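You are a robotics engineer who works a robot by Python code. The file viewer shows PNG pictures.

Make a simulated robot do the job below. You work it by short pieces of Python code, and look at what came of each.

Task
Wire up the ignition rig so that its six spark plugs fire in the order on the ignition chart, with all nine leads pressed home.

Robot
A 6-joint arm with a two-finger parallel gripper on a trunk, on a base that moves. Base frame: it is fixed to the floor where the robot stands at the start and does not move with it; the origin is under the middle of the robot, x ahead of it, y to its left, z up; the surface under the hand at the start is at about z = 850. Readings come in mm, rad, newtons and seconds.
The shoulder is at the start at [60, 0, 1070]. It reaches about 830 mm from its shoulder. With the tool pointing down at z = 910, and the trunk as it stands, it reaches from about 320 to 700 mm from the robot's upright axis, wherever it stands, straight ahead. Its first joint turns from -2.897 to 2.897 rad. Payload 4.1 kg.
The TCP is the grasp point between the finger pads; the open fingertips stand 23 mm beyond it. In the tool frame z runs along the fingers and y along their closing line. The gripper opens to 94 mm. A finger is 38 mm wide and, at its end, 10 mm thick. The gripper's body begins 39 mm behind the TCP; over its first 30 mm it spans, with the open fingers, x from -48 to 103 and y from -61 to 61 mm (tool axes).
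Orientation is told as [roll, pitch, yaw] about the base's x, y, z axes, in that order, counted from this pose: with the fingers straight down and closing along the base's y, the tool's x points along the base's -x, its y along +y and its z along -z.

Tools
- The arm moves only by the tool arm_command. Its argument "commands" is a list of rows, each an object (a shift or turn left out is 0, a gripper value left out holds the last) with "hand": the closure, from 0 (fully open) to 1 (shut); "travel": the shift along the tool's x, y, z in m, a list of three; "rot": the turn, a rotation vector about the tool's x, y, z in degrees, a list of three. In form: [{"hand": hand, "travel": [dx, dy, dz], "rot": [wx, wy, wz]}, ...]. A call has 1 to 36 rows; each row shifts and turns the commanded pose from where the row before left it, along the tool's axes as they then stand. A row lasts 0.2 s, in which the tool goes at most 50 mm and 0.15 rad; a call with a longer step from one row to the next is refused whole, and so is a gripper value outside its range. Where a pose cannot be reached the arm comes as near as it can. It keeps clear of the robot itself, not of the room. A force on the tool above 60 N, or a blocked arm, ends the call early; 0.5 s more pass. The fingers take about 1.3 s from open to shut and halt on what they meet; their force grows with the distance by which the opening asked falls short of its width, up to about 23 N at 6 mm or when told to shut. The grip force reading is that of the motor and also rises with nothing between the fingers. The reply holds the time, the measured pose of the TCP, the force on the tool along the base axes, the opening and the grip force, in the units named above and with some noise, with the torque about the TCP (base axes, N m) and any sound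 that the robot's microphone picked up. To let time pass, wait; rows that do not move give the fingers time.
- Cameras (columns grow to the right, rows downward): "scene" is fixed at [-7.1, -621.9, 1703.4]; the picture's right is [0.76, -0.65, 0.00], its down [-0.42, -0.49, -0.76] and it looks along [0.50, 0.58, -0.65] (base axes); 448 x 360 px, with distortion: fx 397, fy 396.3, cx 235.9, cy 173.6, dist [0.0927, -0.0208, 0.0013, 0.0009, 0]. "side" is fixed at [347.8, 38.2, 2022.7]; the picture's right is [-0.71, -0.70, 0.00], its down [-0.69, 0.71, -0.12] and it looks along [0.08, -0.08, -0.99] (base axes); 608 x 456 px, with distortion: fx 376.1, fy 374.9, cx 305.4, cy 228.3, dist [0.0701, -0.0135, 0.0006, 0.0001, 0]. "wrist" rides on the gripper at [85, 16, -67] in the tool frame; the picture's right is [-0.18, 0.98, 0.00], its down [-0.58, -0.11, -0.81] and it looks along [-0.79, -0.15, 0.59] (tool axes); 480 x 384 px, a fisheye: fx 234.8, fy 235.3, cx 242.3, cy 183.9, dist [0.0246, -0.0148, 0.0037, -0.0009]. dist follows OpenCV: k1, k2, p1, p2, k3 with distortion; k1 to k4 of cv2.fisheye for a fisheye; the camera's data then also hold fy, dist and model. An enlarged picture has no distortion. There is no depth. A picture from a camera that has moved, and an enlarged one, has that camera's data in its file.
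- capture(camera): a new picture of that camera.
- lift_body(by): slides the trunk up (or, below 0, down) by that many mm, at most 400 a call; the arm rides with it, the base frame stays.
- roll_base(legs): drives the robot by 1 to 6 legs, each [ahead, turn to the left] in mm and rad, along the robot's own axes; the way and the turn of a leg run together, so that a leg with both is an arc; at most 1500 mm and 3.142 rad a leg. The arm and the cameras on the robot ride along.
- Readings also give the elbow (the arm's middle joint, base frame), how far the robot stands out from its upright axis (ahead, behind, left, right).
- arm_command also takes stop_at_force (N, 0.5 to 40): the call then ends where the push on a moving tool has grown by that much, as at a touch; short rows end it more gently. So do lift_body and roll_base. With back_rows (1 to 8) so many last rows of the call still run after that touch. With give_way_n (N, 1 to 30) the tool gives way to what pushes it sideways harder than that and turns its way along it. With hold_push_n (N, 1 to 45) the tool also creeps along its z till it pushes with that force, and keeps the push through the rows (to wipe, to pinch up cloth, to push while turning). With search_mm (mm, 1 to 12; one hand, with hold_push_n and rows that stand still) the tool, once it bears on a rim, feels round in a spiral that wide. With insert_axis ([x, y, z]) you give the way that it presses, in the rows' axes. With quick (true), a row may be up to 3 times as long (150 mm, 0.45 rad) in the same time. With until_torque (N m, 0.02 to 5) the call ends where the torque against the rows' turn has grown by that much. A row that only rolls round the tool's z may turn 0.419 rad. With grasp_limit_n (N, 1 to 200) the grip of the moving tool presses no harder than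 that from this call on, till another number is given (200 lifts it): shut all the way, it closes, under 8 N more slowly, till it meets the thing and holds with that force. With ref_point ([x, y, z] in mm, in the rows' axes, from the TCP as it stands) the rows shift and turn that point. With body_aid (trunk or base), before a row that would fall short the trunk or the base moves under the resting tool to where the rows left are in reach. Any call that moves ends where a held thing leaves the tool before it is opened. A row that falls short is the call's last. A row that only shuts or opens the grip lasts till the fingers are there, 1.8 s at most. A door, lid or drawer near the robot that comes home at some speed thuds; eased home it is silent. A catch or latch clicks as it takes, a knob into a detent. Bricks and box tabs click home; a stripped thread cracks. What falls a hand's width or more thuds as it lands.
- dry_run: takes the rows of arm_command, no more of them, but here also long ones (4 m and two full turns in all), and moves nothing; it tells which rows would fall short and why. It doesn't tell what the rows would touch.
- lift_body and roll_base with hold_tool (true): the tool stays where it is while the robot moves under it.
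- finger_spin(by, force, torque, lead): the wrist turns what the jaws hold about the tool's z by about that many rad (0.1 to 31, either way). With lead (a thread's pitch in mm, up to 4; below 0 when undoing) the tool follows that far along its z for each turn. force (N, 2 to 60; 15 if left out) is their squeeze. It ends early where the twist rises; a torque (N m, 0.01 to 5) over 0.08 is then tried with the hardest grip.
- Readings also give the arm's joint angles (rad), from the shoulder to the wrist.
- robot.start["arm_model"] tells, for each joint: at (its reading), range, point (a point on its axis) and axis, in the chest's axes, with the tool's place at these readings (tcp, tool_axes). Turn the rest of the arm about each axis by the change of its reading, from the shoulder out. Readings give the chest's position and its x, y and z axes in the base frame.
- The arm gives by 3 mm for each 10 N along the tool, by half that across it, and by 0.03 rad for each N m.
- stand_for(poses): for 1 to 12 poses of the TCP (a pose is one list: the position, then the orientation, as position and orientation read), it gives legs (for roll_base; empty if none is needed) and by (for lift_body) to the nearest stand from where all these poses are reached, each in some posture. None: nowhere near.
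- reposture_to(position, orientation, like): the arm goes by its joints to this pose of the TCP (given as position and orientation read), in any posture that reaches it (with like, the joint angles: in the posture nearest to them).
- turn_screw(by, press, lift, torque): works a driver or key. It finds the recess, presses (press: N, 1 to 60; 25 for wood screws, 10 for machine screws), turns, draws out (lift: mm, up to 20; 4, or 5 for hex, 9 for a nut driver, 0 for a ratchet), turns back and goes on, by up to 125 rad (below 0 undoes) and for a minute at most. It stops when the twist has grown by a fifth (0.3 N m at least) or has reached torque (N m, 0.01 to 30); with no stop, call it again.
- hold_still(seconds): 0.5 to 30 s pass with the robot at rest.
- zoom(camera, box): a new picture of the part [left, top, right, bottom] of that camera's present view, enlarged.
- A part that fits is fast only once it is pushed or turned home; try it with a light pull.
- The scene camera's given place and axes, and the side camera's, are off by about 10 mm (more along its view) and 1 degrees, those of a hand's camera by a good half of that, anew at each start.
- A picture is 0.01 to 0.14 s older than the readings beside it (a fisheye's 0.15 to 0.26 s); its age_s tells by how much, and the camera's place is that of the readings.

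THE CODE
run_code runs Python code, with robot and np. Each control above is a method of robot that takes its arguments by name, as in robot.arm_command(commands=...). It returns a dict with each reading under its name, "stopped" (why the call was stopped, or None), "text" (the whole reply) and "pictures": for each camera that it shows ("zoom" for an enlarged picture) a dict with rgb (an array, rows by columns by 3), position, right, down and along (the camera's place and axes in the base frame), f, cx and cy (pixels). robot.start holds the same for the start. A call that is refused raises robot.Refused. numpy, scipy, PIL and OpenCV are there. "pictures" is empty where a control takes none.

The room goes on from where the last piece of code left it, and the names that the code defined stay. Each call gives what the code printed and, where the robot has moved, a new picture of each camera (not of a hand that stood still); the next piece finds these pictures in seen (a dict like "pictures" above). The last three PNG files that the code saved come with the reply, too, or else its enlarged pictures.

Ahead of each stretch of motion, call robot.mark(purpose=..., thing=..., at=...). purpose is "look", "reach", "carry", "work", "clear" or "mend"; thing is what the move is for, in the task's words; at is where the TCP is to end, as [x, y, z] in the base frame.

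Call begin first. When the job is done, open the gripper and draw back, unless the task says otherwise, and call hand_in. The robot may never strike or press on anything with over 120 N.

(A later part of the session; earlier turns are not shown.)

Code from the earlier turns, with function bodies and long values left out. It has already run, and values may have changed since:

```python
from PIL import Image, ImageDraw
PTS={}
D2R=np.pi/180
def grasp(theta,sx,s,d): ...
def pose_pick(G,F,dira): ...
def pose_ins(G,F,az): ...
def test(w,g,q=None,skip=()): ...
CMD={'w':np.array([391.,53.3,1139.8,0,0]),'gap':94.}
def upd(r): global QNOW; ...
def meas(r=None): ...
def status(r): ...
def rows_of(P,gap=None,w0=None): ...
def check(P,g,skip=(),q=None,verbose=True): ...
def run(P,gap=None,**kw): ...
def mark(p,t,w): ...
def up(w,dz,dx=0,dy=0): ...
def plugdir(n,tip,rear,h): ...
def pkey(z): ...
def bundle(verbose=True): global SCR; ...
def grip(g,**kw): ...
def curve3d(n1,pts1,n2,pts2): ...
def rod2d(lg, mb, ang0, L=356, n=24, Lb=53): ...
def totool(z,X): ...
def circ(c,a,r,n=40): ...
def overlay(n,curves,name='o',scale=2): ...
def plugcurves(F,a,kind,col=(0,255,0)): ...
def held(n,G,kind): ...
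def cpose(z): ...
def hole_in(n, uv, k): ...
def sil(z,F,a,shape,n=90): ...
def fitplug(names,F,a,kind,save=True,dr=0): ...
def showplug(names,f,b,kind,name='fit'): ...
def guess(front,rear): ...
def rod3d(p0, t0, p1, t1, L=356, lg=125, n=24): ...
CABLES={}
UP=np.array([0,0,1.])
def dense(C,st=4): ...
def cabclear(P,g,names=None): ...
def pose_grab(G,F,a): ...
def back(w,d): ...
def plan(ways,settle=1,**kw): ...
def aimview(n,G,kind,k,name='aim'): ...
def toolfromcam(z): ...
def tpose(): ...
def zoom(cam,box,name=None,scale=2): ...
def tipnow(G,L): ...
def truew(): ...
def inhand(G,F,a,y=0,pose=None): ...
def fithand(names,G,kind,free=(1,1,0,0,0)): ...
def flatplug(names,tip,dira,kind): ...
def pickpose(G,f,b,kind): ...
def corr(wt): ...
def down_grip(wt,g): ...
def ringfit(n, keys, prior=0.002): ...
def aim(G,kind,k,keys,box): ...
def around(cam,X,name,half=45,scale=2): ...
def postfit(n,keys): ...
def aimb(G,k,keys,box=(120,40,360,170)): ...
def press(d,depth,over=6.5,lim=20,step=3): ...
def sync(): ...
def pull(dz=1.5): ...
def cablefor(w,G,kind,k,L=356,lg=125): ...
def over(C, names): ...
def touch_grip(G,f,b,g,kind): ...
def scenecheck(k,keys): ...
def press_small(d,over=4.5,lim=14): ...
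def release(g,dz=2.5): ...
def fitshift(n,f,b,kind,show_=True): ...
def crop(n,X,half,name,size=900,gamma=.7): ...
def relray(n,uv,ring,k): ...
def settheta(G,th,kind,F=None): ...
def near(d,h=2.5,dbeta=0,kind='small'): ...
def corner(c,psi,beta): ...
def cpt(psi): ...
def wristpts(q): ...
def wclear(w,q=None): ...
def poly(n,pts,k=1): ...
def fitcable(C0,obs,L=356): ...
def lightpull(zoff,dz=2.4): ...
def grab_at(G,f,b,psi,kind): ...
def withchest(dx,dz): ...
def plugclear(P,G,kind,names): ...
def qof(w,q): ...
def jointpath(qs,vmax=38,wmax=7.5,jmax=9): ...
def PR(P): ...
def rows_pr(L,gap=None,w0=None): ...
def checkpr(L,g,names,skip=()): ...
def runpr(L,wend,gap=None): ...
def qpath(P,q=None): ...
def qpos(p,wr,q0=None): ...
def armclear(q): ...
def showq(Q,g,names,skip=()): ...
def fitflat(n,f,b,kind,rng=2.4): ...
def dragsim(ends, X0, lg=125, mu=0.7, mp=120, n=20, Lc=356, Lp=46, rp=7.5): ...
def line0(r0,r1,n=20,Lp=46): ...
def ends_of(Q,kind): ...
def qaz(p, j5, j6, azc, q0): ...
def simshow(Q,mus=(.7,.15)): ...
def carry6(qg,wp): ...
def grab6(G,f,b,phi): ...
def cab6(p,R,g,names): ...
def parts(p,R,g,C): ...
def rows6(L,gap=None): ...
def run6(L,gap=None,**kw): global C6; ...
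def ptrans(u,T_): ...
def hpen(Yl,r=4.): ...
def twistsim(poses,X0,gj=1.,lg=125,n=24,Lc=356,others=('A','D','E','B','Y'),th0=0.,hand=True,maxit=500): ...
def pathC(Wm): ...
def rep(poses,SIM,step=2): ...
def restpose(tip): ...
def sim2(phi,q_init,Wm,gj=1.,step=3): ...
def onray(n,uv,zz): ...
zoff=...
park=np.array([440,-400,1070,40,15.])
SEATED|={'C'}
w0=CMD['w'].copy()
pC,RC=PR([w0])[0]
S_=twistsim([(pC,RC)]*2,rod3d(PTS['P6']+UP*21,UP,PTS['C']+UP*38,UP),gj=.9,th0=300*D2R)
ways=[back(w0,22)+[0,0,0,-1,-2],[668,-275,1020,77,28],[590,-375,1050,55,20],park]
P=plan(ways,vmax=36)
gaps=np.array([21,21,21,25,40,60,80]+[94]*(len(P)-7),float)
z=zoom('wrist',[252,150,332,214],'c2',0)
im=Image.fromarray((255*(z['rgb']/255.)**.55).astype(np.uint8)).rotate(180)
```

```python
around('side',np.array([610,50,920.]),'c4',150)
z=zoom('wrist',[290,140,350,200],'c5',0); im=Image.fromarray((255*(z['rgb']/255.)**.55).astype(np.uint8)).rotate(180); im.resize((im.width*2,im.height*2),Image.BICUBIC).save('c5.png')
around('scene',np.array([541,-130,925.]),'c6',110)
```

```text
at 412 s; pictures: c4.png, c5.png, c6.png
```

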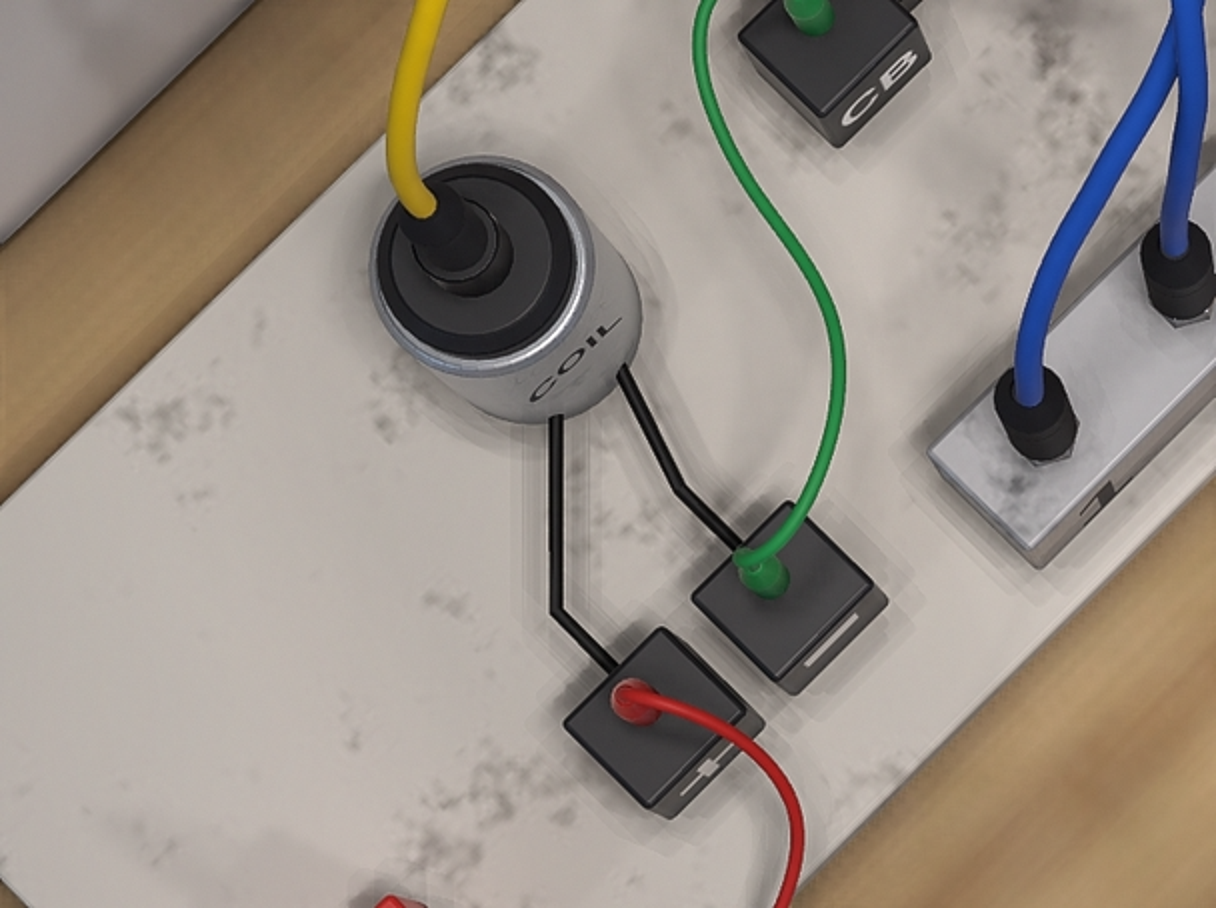

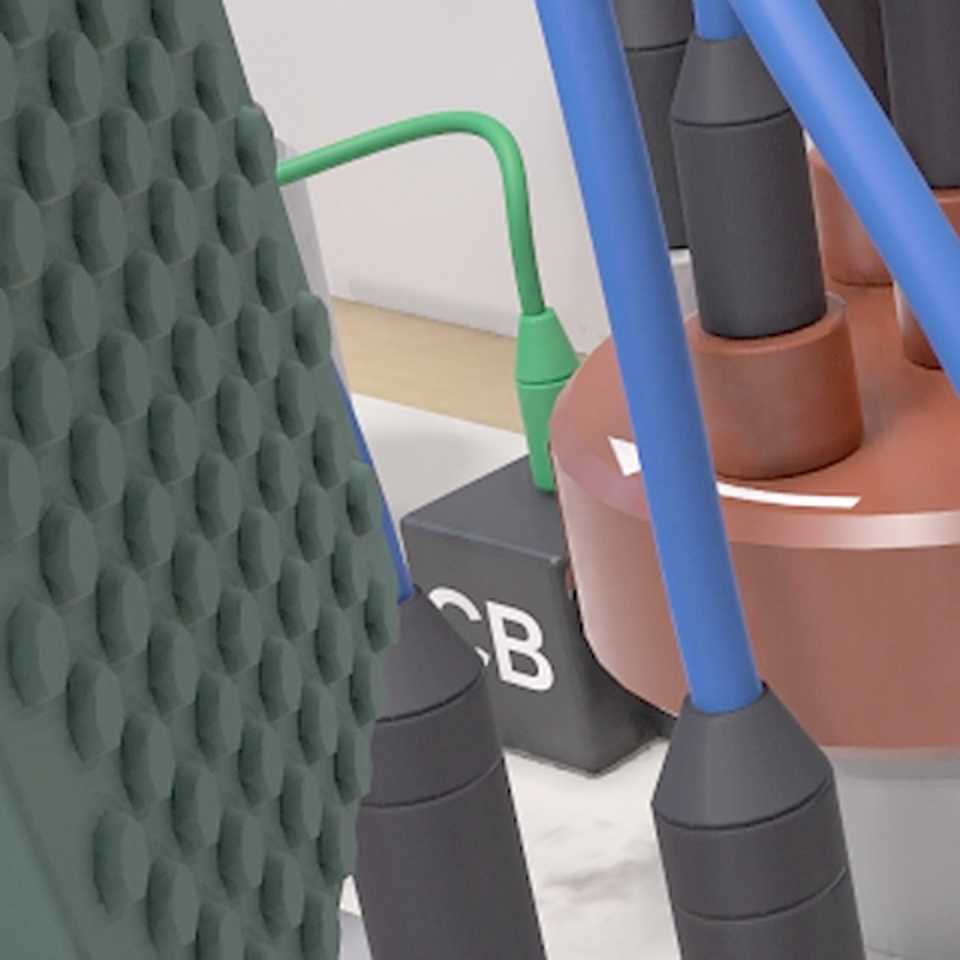

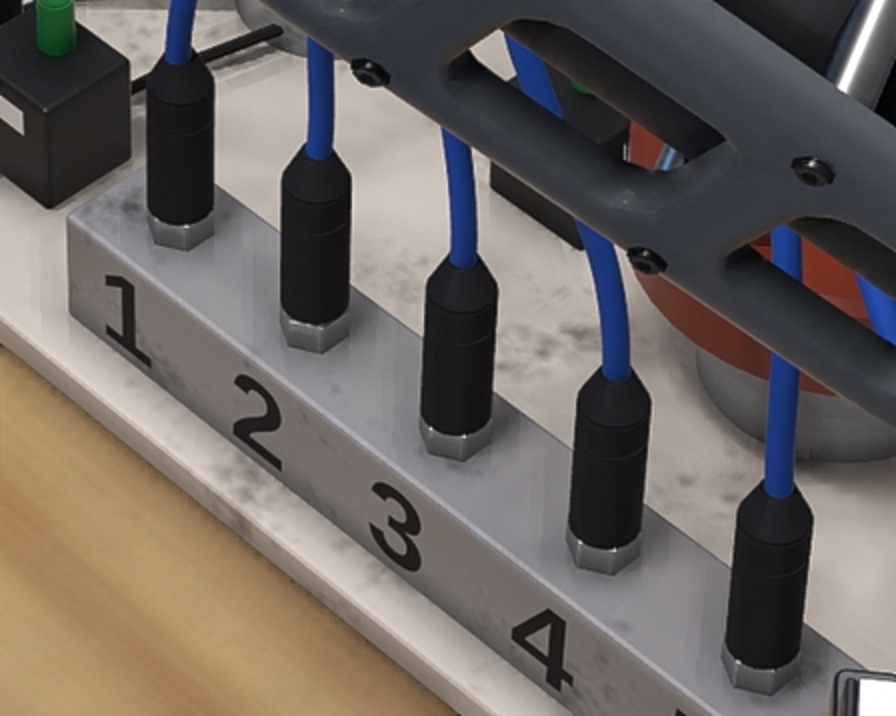

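Request:
hand_in()

```text
Handed in.
```

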